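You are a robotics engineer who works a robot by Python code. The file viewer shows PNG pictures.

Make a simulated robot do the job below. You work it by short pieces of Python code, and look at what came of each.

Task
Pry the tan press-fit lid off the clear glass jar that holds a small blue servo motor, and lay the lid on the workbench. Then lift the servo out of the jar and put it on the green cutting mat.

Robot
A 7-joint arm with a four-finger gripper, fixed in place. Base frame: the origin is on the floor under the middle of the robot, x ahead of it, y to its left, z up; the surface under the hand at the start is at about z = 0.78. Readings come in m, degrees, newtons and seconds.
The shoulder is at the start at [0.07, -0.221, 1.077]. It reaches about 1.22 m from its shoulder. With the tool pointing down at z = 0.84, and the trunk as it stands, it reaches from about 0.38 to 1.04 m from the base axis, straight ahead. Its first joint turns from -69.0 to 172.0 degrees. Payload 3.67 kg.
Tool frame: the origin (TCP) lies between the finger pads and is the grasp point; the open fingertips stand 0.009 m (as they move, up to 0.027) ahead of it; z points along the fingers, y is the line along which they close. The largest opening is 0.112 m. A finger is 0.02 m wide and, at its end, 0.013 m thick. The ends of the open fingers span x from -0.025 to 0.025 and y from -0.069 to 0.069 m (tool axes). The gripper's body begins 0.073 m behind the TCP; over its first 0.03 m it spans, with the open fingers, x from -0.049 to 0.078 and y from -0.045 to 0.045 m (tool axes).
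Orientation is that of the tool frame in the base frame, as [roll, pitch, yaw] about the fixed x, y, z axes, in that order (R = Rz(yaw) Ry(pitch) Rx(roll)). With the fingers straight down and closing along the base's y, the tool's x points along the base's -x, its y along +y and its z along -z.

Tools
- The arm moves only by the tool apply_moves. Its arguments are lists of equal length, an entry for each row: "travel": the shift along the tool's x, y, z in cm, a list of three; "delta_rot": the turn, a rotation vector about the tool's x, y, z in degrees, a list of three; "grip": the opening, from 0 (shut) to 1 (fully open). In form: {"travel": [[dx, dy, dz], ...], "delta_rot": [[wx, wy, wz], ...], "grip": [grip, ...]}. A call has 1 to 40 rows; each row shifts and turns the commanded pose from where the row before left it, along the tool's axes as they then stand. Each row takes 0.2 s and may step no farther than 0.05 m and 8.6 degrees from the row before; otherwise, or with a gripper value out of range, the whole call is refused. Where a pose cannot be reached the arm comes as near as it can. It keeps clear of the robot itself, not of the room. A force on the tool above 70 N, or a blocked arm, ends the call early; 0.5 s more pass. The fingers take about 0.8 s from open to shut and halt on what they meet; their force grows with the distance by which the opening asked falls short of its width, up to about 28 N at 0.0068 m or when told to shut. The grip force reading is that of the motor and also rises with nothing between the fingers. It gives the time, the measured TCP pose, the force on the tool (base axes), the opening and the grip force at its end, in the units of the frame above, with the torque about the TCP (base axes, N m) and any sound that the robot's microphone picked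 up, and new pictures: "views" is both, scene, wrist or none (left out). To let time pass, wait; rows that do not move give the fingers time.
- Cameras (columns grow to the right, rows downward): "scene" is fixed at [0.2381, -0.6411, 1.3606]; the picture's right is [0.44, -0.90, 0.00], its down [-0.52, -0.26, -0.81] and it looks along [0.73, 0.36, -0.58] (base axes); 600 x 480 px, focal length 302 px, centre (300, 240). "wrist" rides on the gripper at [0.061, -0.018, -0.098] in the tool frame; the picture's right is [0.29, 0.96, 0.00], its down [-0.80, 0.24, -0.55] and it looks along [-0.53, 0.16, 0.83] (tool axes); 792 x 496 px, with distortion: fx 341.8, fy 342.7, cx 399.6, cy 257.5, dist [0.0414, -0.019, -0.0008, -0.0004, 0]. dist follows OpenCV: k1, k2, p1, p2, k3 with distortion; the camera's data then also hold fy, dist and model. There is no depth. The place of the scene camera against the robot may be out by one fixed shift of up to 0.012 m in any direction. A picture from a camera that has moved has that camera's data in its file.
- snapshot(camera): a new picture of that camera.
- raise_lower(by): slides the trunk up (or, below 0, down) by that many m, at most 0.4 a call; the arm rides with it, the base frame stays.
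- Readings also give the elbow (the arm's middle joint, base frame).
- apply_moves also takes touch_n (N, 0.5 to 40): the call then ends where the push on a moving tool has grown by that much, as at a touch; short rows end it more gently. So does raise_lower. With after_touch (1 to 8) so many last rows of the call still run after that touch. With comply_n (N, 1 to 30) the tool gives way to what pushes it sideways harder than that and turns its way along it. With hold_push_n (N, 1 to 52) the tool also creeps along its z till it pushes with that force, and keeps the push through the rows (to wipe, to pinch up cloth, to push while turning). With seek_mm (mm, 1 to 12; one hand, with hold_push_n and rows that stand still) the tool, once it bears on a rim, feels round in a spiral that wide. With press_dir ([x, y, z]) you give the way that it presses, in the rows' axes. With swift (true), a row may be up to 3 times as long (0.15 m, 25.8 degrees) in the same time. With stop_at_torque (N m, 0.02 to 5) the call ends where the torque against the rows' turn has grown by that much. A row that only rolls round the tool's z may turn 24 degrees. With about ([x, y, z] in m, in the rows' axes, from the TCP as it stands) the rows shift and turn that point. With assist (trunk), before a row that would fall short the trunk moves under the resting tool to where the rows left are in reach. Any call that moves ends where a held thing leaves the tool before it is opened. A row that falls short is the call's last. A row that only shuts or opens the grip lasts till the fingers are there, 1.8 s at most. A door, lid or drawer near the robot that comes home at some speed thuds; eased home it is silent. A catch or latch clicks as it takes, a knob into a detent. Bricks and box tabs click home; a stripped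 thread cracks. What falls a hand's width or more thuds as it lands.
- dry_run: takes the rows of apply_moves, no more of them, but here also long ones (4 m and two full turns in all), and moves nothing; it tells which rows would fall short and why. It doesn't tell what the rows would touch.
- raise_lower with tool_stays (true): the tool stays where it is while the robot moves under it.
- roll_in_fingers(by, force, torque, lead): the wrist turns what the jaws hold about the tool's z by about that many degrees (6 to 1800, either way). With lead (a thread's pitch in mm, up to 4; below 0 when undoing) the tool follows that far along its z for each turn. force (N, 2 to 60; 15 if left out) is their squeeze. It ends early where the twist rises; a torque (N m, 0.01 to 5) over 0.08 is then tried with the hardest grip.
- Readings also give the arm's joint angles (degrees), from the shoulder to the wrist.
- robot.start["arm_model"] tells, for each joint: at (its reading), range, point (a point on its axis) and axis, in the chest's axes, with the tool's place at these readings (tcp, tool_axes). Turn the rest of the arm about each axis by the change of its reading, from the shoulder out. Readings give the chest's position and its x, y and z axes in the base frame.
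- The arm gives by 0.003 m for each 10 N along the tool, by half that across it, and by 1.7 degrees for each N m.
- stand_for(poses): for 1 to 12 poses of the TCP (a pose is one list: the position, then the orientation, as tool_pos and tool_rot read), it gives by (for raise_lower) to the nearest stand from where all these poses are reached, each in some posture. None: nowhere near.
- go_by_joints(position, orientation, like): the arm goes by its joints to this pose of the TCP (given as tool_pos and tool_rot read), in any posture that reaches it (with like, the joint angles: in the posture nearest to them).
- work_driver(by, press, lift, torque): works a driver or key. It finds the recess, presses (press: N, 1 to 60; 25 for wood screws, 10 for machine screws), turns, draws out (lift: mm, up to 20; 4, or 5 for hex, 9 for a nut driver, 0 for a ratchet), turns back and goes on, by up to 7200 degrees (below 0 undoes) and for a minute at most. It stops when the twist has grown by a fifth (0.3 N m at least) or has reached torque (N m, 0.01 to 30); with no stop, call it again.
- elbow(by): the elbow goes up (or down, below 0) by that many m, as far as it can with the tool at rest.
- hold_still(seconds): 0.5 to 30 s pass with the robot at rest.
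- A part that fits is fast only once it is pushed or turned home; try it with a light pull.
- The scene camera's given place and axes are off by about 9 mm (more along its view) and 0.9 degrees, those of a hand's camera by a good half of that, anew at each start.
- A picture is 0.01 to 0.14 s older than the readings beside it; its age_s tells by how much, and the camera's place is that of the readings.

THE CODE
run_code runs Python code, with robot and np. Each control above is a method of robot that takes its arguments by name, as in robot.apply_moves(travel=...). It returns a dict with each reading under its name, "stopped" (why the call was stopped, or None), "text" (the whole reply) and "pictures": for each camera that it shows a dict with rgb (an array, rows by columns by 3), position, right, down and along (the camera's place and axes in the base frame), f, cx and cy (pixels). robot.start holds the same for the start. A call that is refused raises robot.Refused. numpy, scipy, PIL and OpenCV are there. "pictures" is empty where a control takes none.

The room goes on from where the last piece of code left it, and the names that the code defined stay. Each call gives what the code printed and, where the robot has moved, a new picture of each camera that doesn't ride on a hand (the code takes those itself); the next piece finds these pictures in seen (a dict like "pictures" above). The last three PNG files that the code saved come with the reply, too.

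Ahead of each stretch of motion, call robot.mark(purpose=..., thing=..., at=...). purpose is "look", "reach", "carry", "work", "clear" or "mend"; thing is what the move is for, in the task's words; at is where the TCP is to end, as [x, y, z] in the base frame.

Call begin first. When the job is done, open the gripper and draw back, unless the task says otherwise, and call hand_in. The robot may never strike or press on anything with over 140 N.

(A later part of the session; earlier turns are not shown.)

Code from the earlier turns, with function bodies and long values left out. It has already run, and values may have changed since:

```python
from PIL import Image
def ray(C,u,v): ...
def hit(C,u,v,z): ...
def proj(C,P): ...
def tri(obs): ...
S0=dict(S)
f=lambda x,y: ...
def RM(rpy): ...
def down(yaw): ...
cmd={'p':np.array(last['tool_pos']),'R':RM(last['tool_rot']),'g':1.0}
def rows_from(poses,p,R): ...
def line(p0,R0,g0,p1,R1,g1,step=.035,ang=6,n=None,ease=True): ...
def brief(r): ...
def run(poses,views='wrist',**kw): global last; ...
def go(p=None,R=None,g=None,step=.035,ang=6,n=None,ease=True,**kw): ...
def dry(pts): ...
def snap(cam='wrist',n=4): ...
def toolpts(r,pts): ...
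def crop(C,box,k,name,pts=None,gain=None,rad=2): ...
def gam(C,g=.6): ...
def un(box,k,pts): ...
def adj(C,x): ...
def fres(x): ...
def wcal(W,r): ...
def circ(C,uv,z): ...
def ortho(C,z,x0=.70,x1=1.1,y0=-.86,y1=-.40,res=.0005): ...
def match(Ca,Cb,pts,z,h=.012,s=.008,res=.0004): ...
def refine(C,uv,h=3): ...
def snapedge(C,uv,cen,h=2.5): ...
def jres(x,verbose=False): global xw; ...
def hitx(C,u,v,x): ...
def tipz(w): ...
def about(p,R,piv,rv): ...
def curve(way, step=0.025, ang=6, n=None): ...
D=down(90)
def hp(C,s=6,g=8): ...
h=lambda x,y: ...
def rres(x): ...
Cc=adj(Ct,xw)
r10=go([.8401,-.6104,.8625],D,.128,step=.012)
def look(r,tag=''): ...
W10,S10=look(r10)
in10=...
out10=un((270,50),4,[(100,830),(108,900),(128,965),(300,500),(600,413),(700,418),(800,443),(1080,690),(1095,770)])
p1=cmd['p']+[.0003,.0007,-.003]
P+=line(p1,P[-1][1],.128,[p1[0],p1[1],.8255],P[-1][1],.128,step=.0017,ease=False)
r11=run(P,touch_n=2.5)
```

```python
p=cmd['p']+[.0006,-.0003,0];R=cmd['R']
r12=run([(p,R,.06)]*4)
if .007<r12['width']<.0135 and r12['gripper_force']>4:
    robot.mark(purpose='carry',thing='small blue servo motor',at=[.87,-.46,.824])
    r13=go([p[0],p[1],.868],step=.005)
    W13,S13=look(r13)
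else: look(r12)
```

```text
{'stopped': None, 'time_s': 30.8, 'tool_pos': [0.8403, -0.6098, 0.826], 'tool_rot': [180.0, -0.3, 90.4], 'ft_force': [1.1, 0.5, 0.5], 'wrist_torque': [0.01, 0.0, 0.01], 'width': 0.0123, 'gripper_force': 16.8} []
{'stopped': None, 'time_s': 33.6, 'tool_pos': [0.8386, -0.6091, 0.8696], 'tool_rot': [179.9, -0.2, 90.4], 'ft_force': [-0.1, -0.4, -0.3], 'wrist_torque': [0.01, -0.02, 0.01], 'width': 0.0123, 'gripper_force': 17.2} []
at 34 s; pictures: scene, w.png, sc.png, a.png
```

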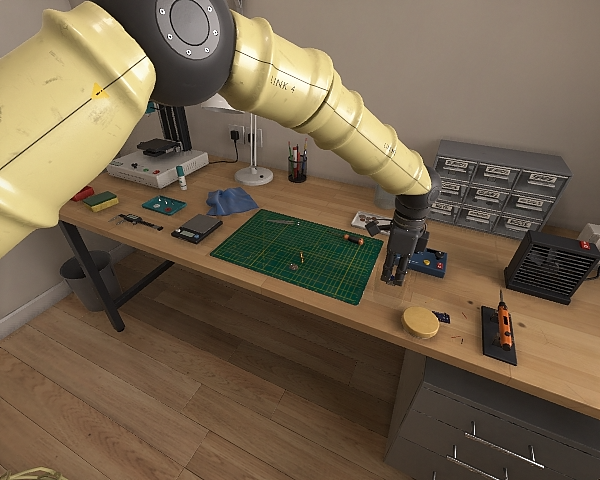

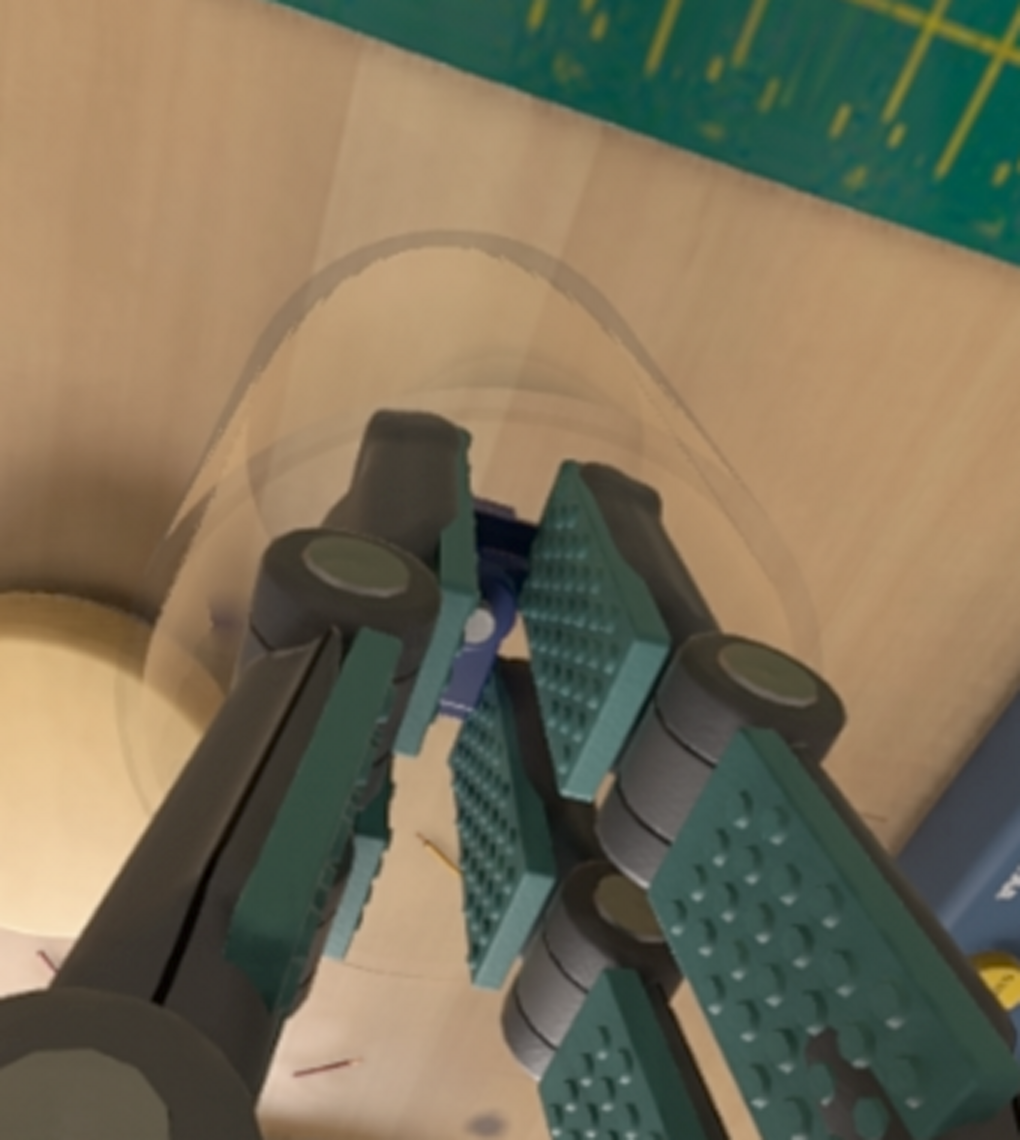

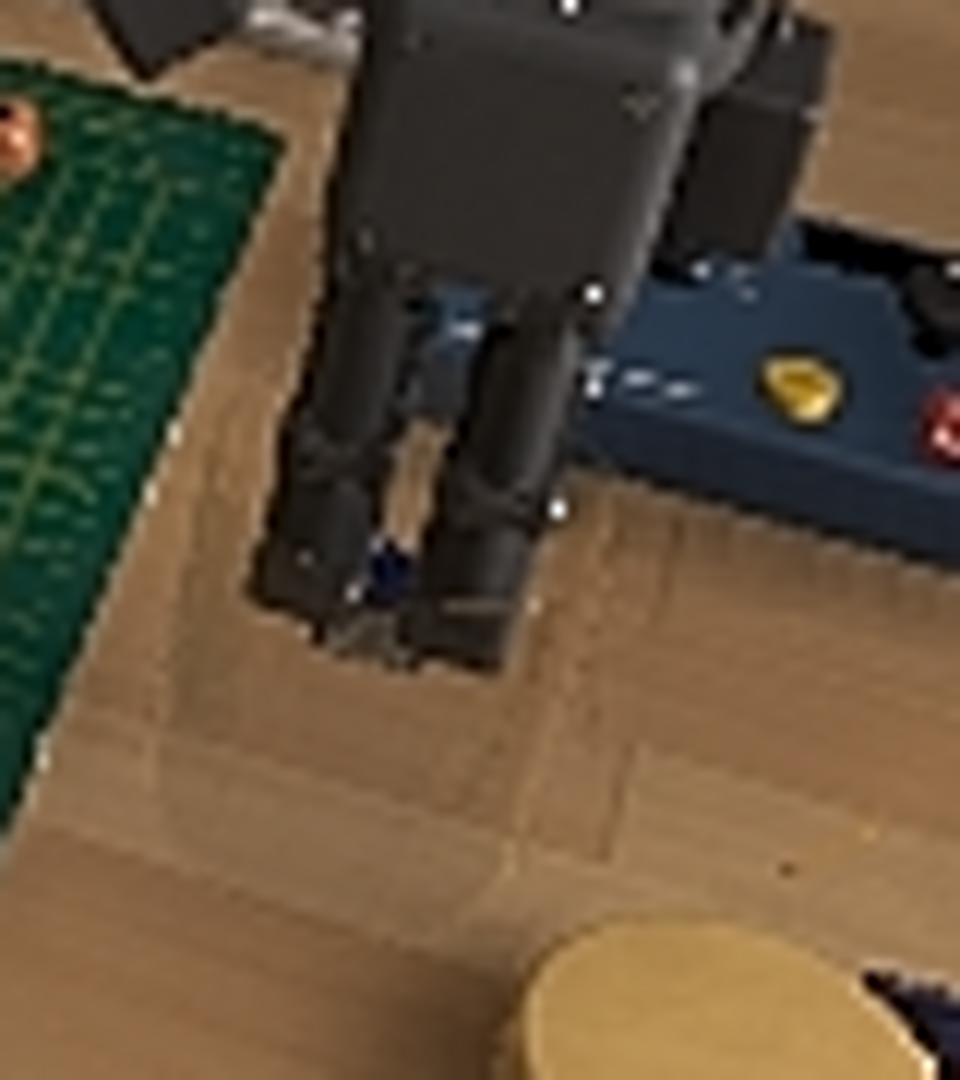

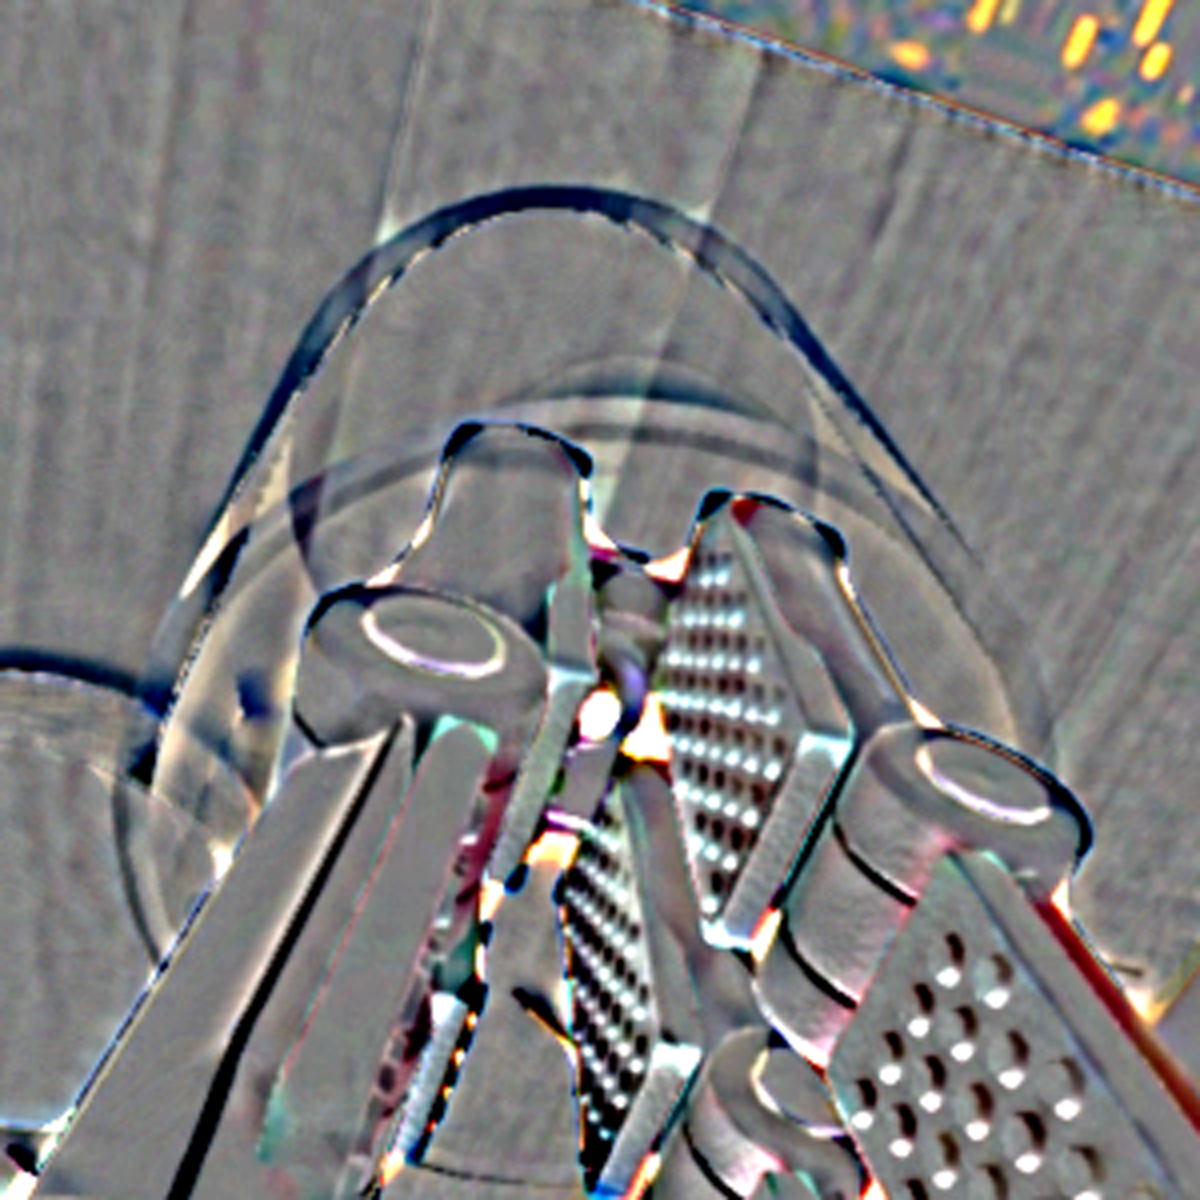

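```python
p=cmd['p'].copy()
robot.mark(purpose='carry',thing='small blue servo motor',at=[.875,-.45,.824])
r14=run(curve([([p[0],p[1],.928],D,.06),([.847,-.58,.948],D,.06),([.864,-.50,.935],D,.06),([.875,-.45,.875],D,.06),([.875,-.45,.835],D,.06)],step=.02),views='none')
if not r14['stopped']:
    r15=go([.875,-.45,.818],step=.0015,ease=False,touch_n=2)
    W15=wcal(snap(),r15);S15=snap('scene')
    crop(W15,(0,0,792,496),2,'w.png');crop(S15,(290,220,450,345),7,'sc.png')
```

```text
{'stopped': None, 'time_s': 37.8, 'tool_pos': [0.8735, -0.4507, 0.8356], 'tool_rot': [-179.8, -0.1, 90.2], 'ft_force': [0.5, 0.5, -0.2], 'wrist_torque': [0.03, 0.01, 0.01], 'width': 0.0123, 'gripper_force': 17.1} []
{'stopped': "stopped in row 10: the force on the tool changed by as much as was asked; the commanded pose now lies on the row's line, as far along as the tool got", 'time_s': 40.4, 'tool_pos': [0.8731, -0.4497, 0.8257], 'tool_rot': [-179.8, -0.1, 90.3], 'ft_force': [-0.2, -0.3, 0.3], 'wrist_torque': [0.05, 0.01, 0.0], 'width': 0.0123, 'gripper_force': 16.7} []
at 40 s; pictures: scene, w.png, sc.png
```

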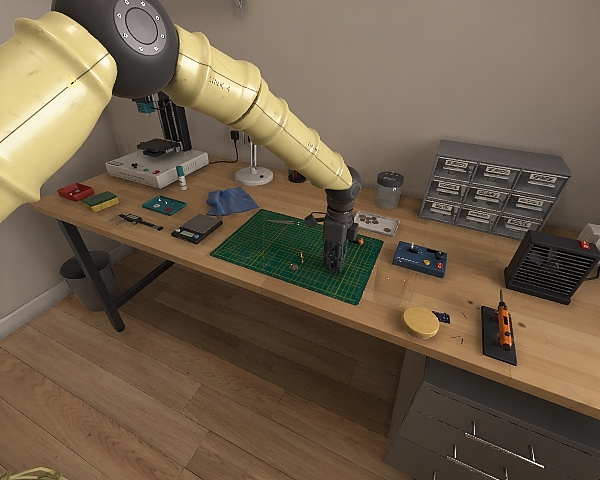

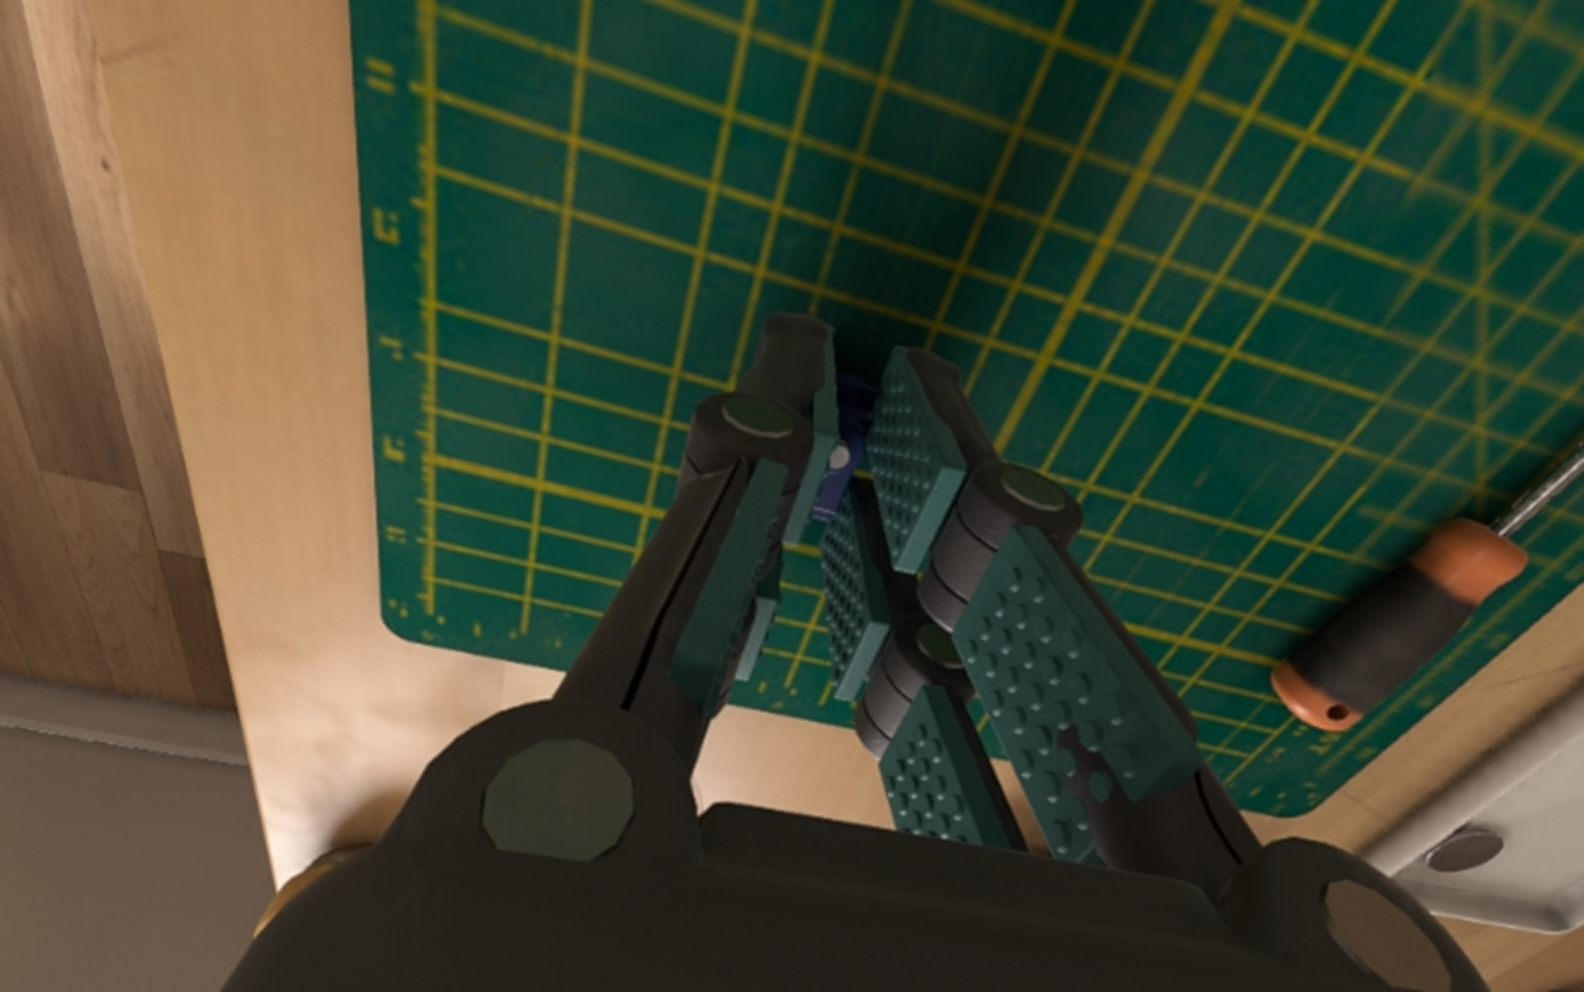

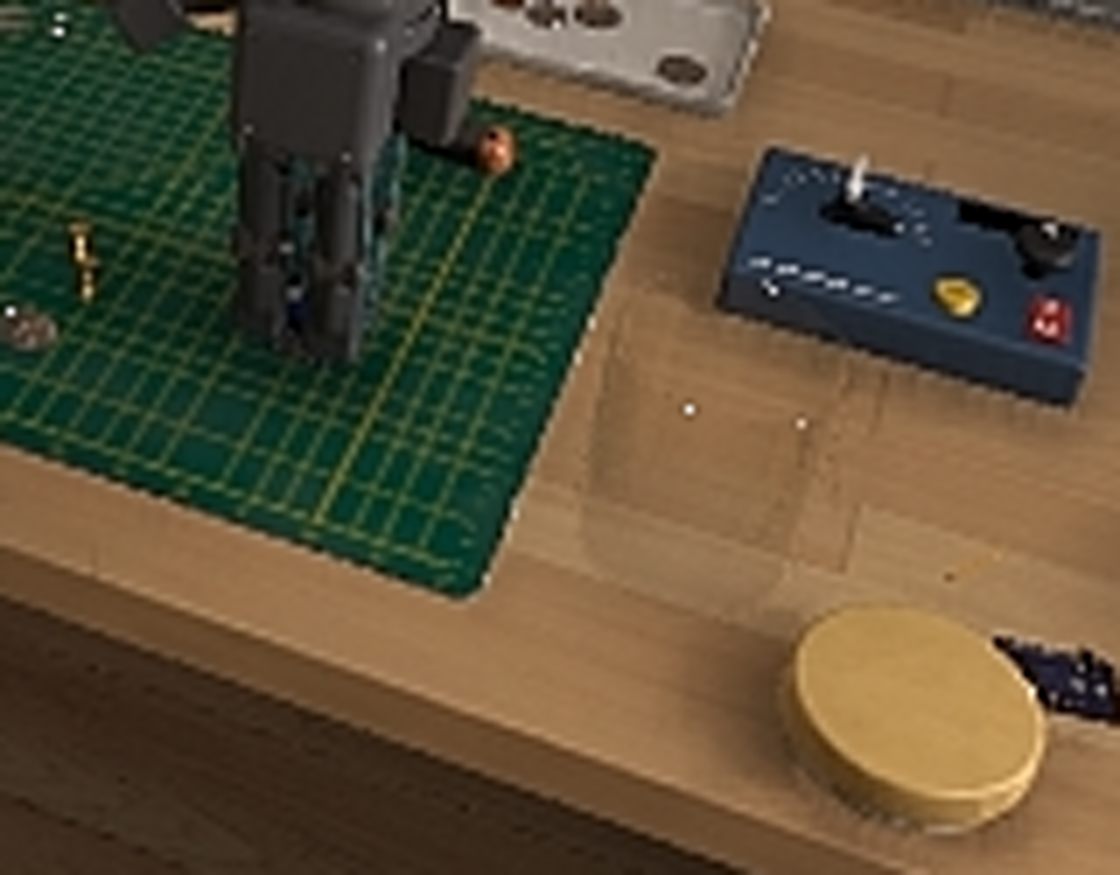

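```python
p=cmd['p'].copy();R=cmd['R']
robot.mark(purpose='clear',thing='small blue servo motor',at=[p[0],p[1],.98])
r16=run([(p,R,.25)]+line(p,R,.25,[p[0],p[1],.98],R,1.0,step=.025))
W16=wcal(snap(),r16);S16=snap('scene',8)
crop(W16,(0,0,792,496),2,'w.png');crop(S16,(290,220,470,350),7,'sc.png')
a=S16['rgb'].astype(float);b=S0['rgb'].astype(float);a*=np.median(b[330:]/np.maximum(a[330:],1),axis=(0,1))
Image.fromarray((np.abs(a-b)*4).clip(0,255).astype(np.uint8)).resize((1200,960)).save('d.png')
```

```text
{'stopped': None, 'time_s': 43.2, 'tool_pos': [0.8744, -0.4493, 0.9786], 'tool_rot': [-179.8, 0.0, 90.3], 'ft_force': [0.1, -0.2, 0.8], 'wrist_torque': [-0.01, 0.02, -0.01], 'width': 0.1121, 'gripper_force': 0.1} []
at 43 s; pictures: scene, w.png, sc.png, d.png
```

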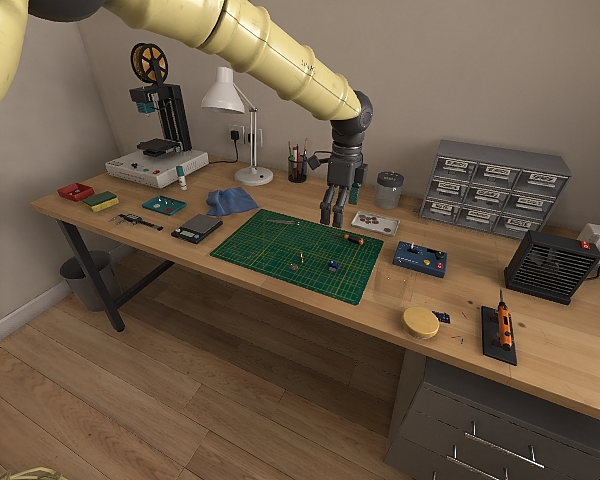

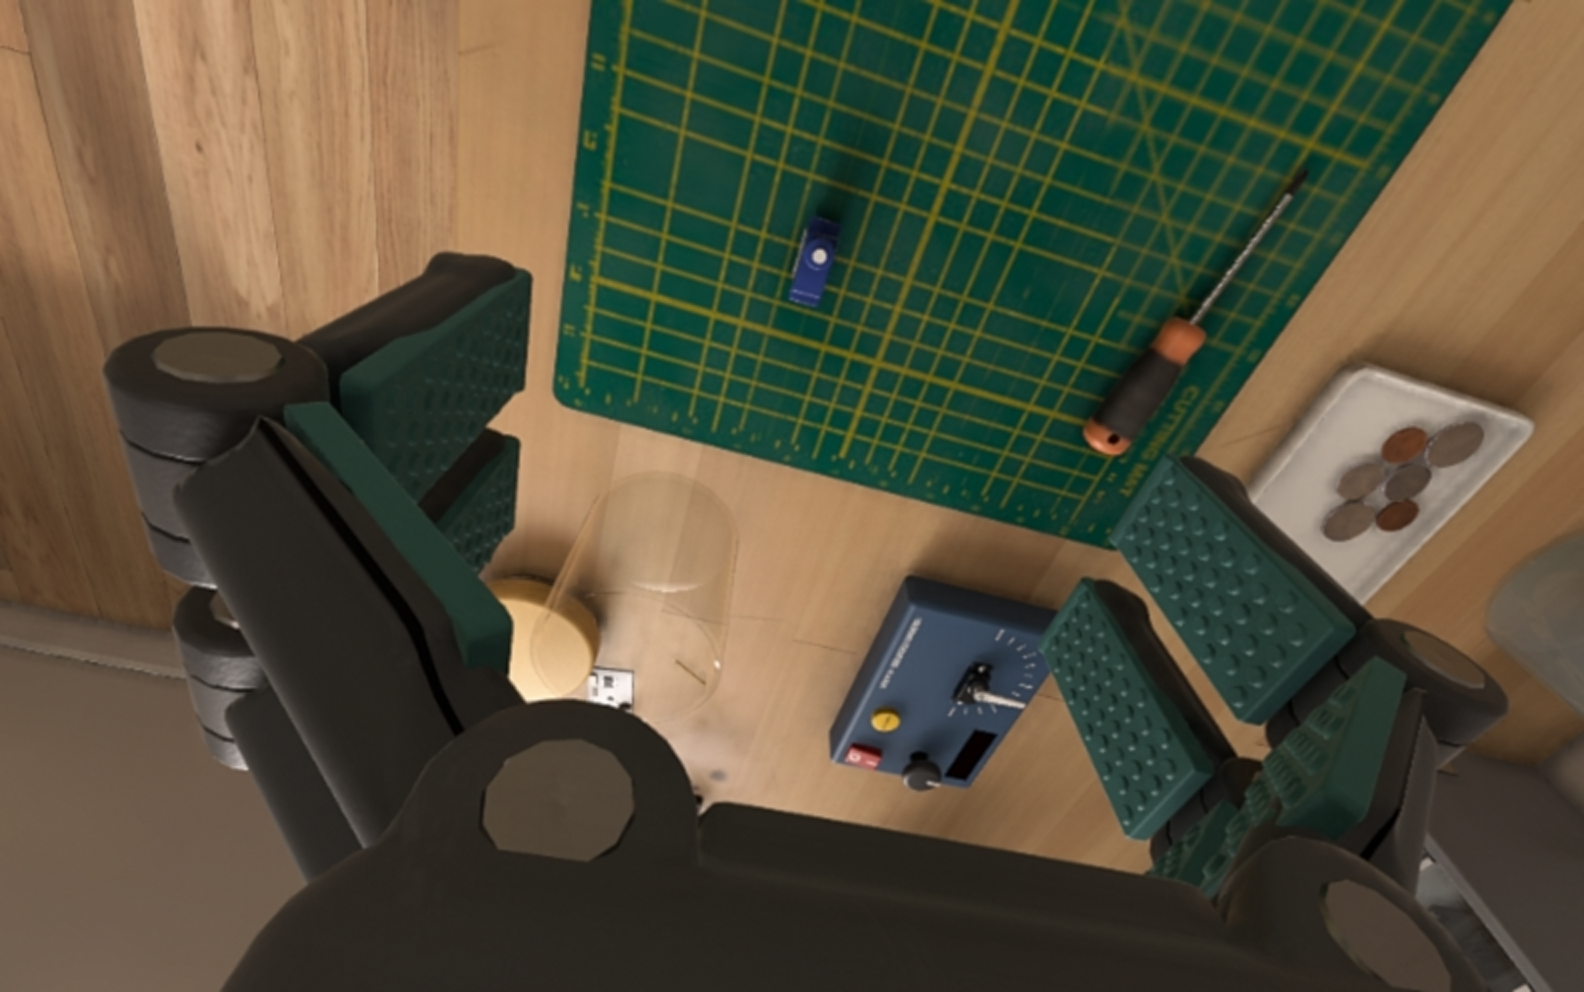

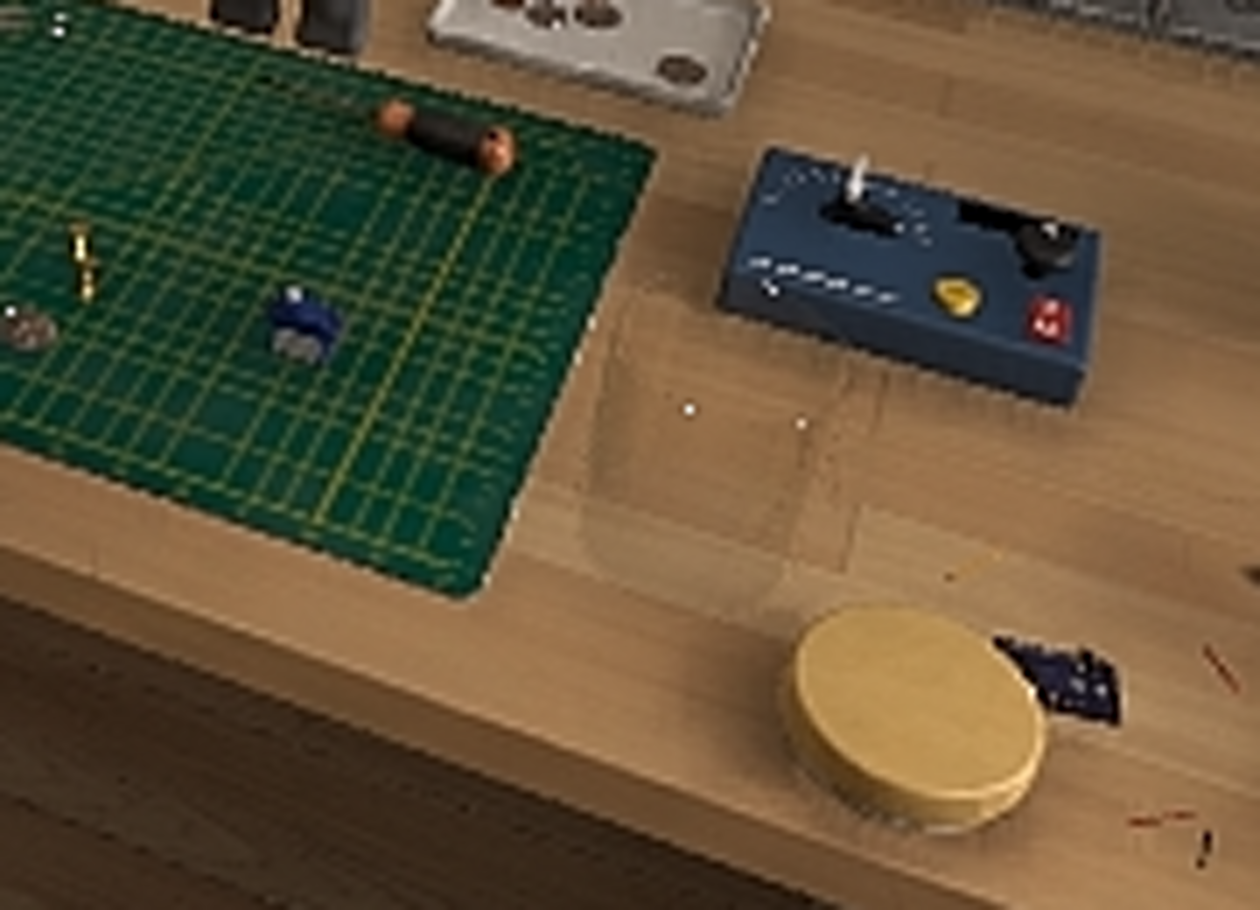

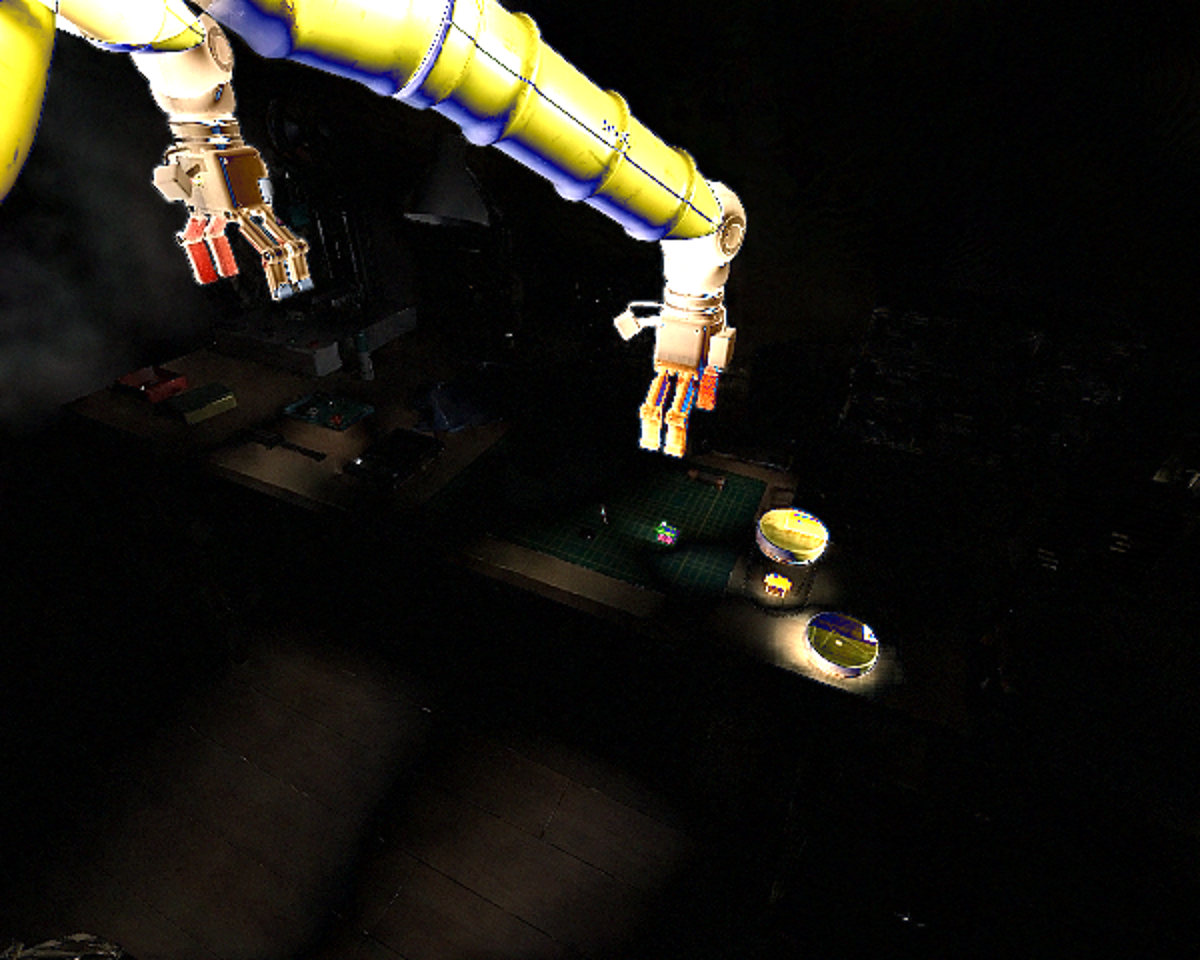

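Request:
hand_in()

```text
Handed in.
```

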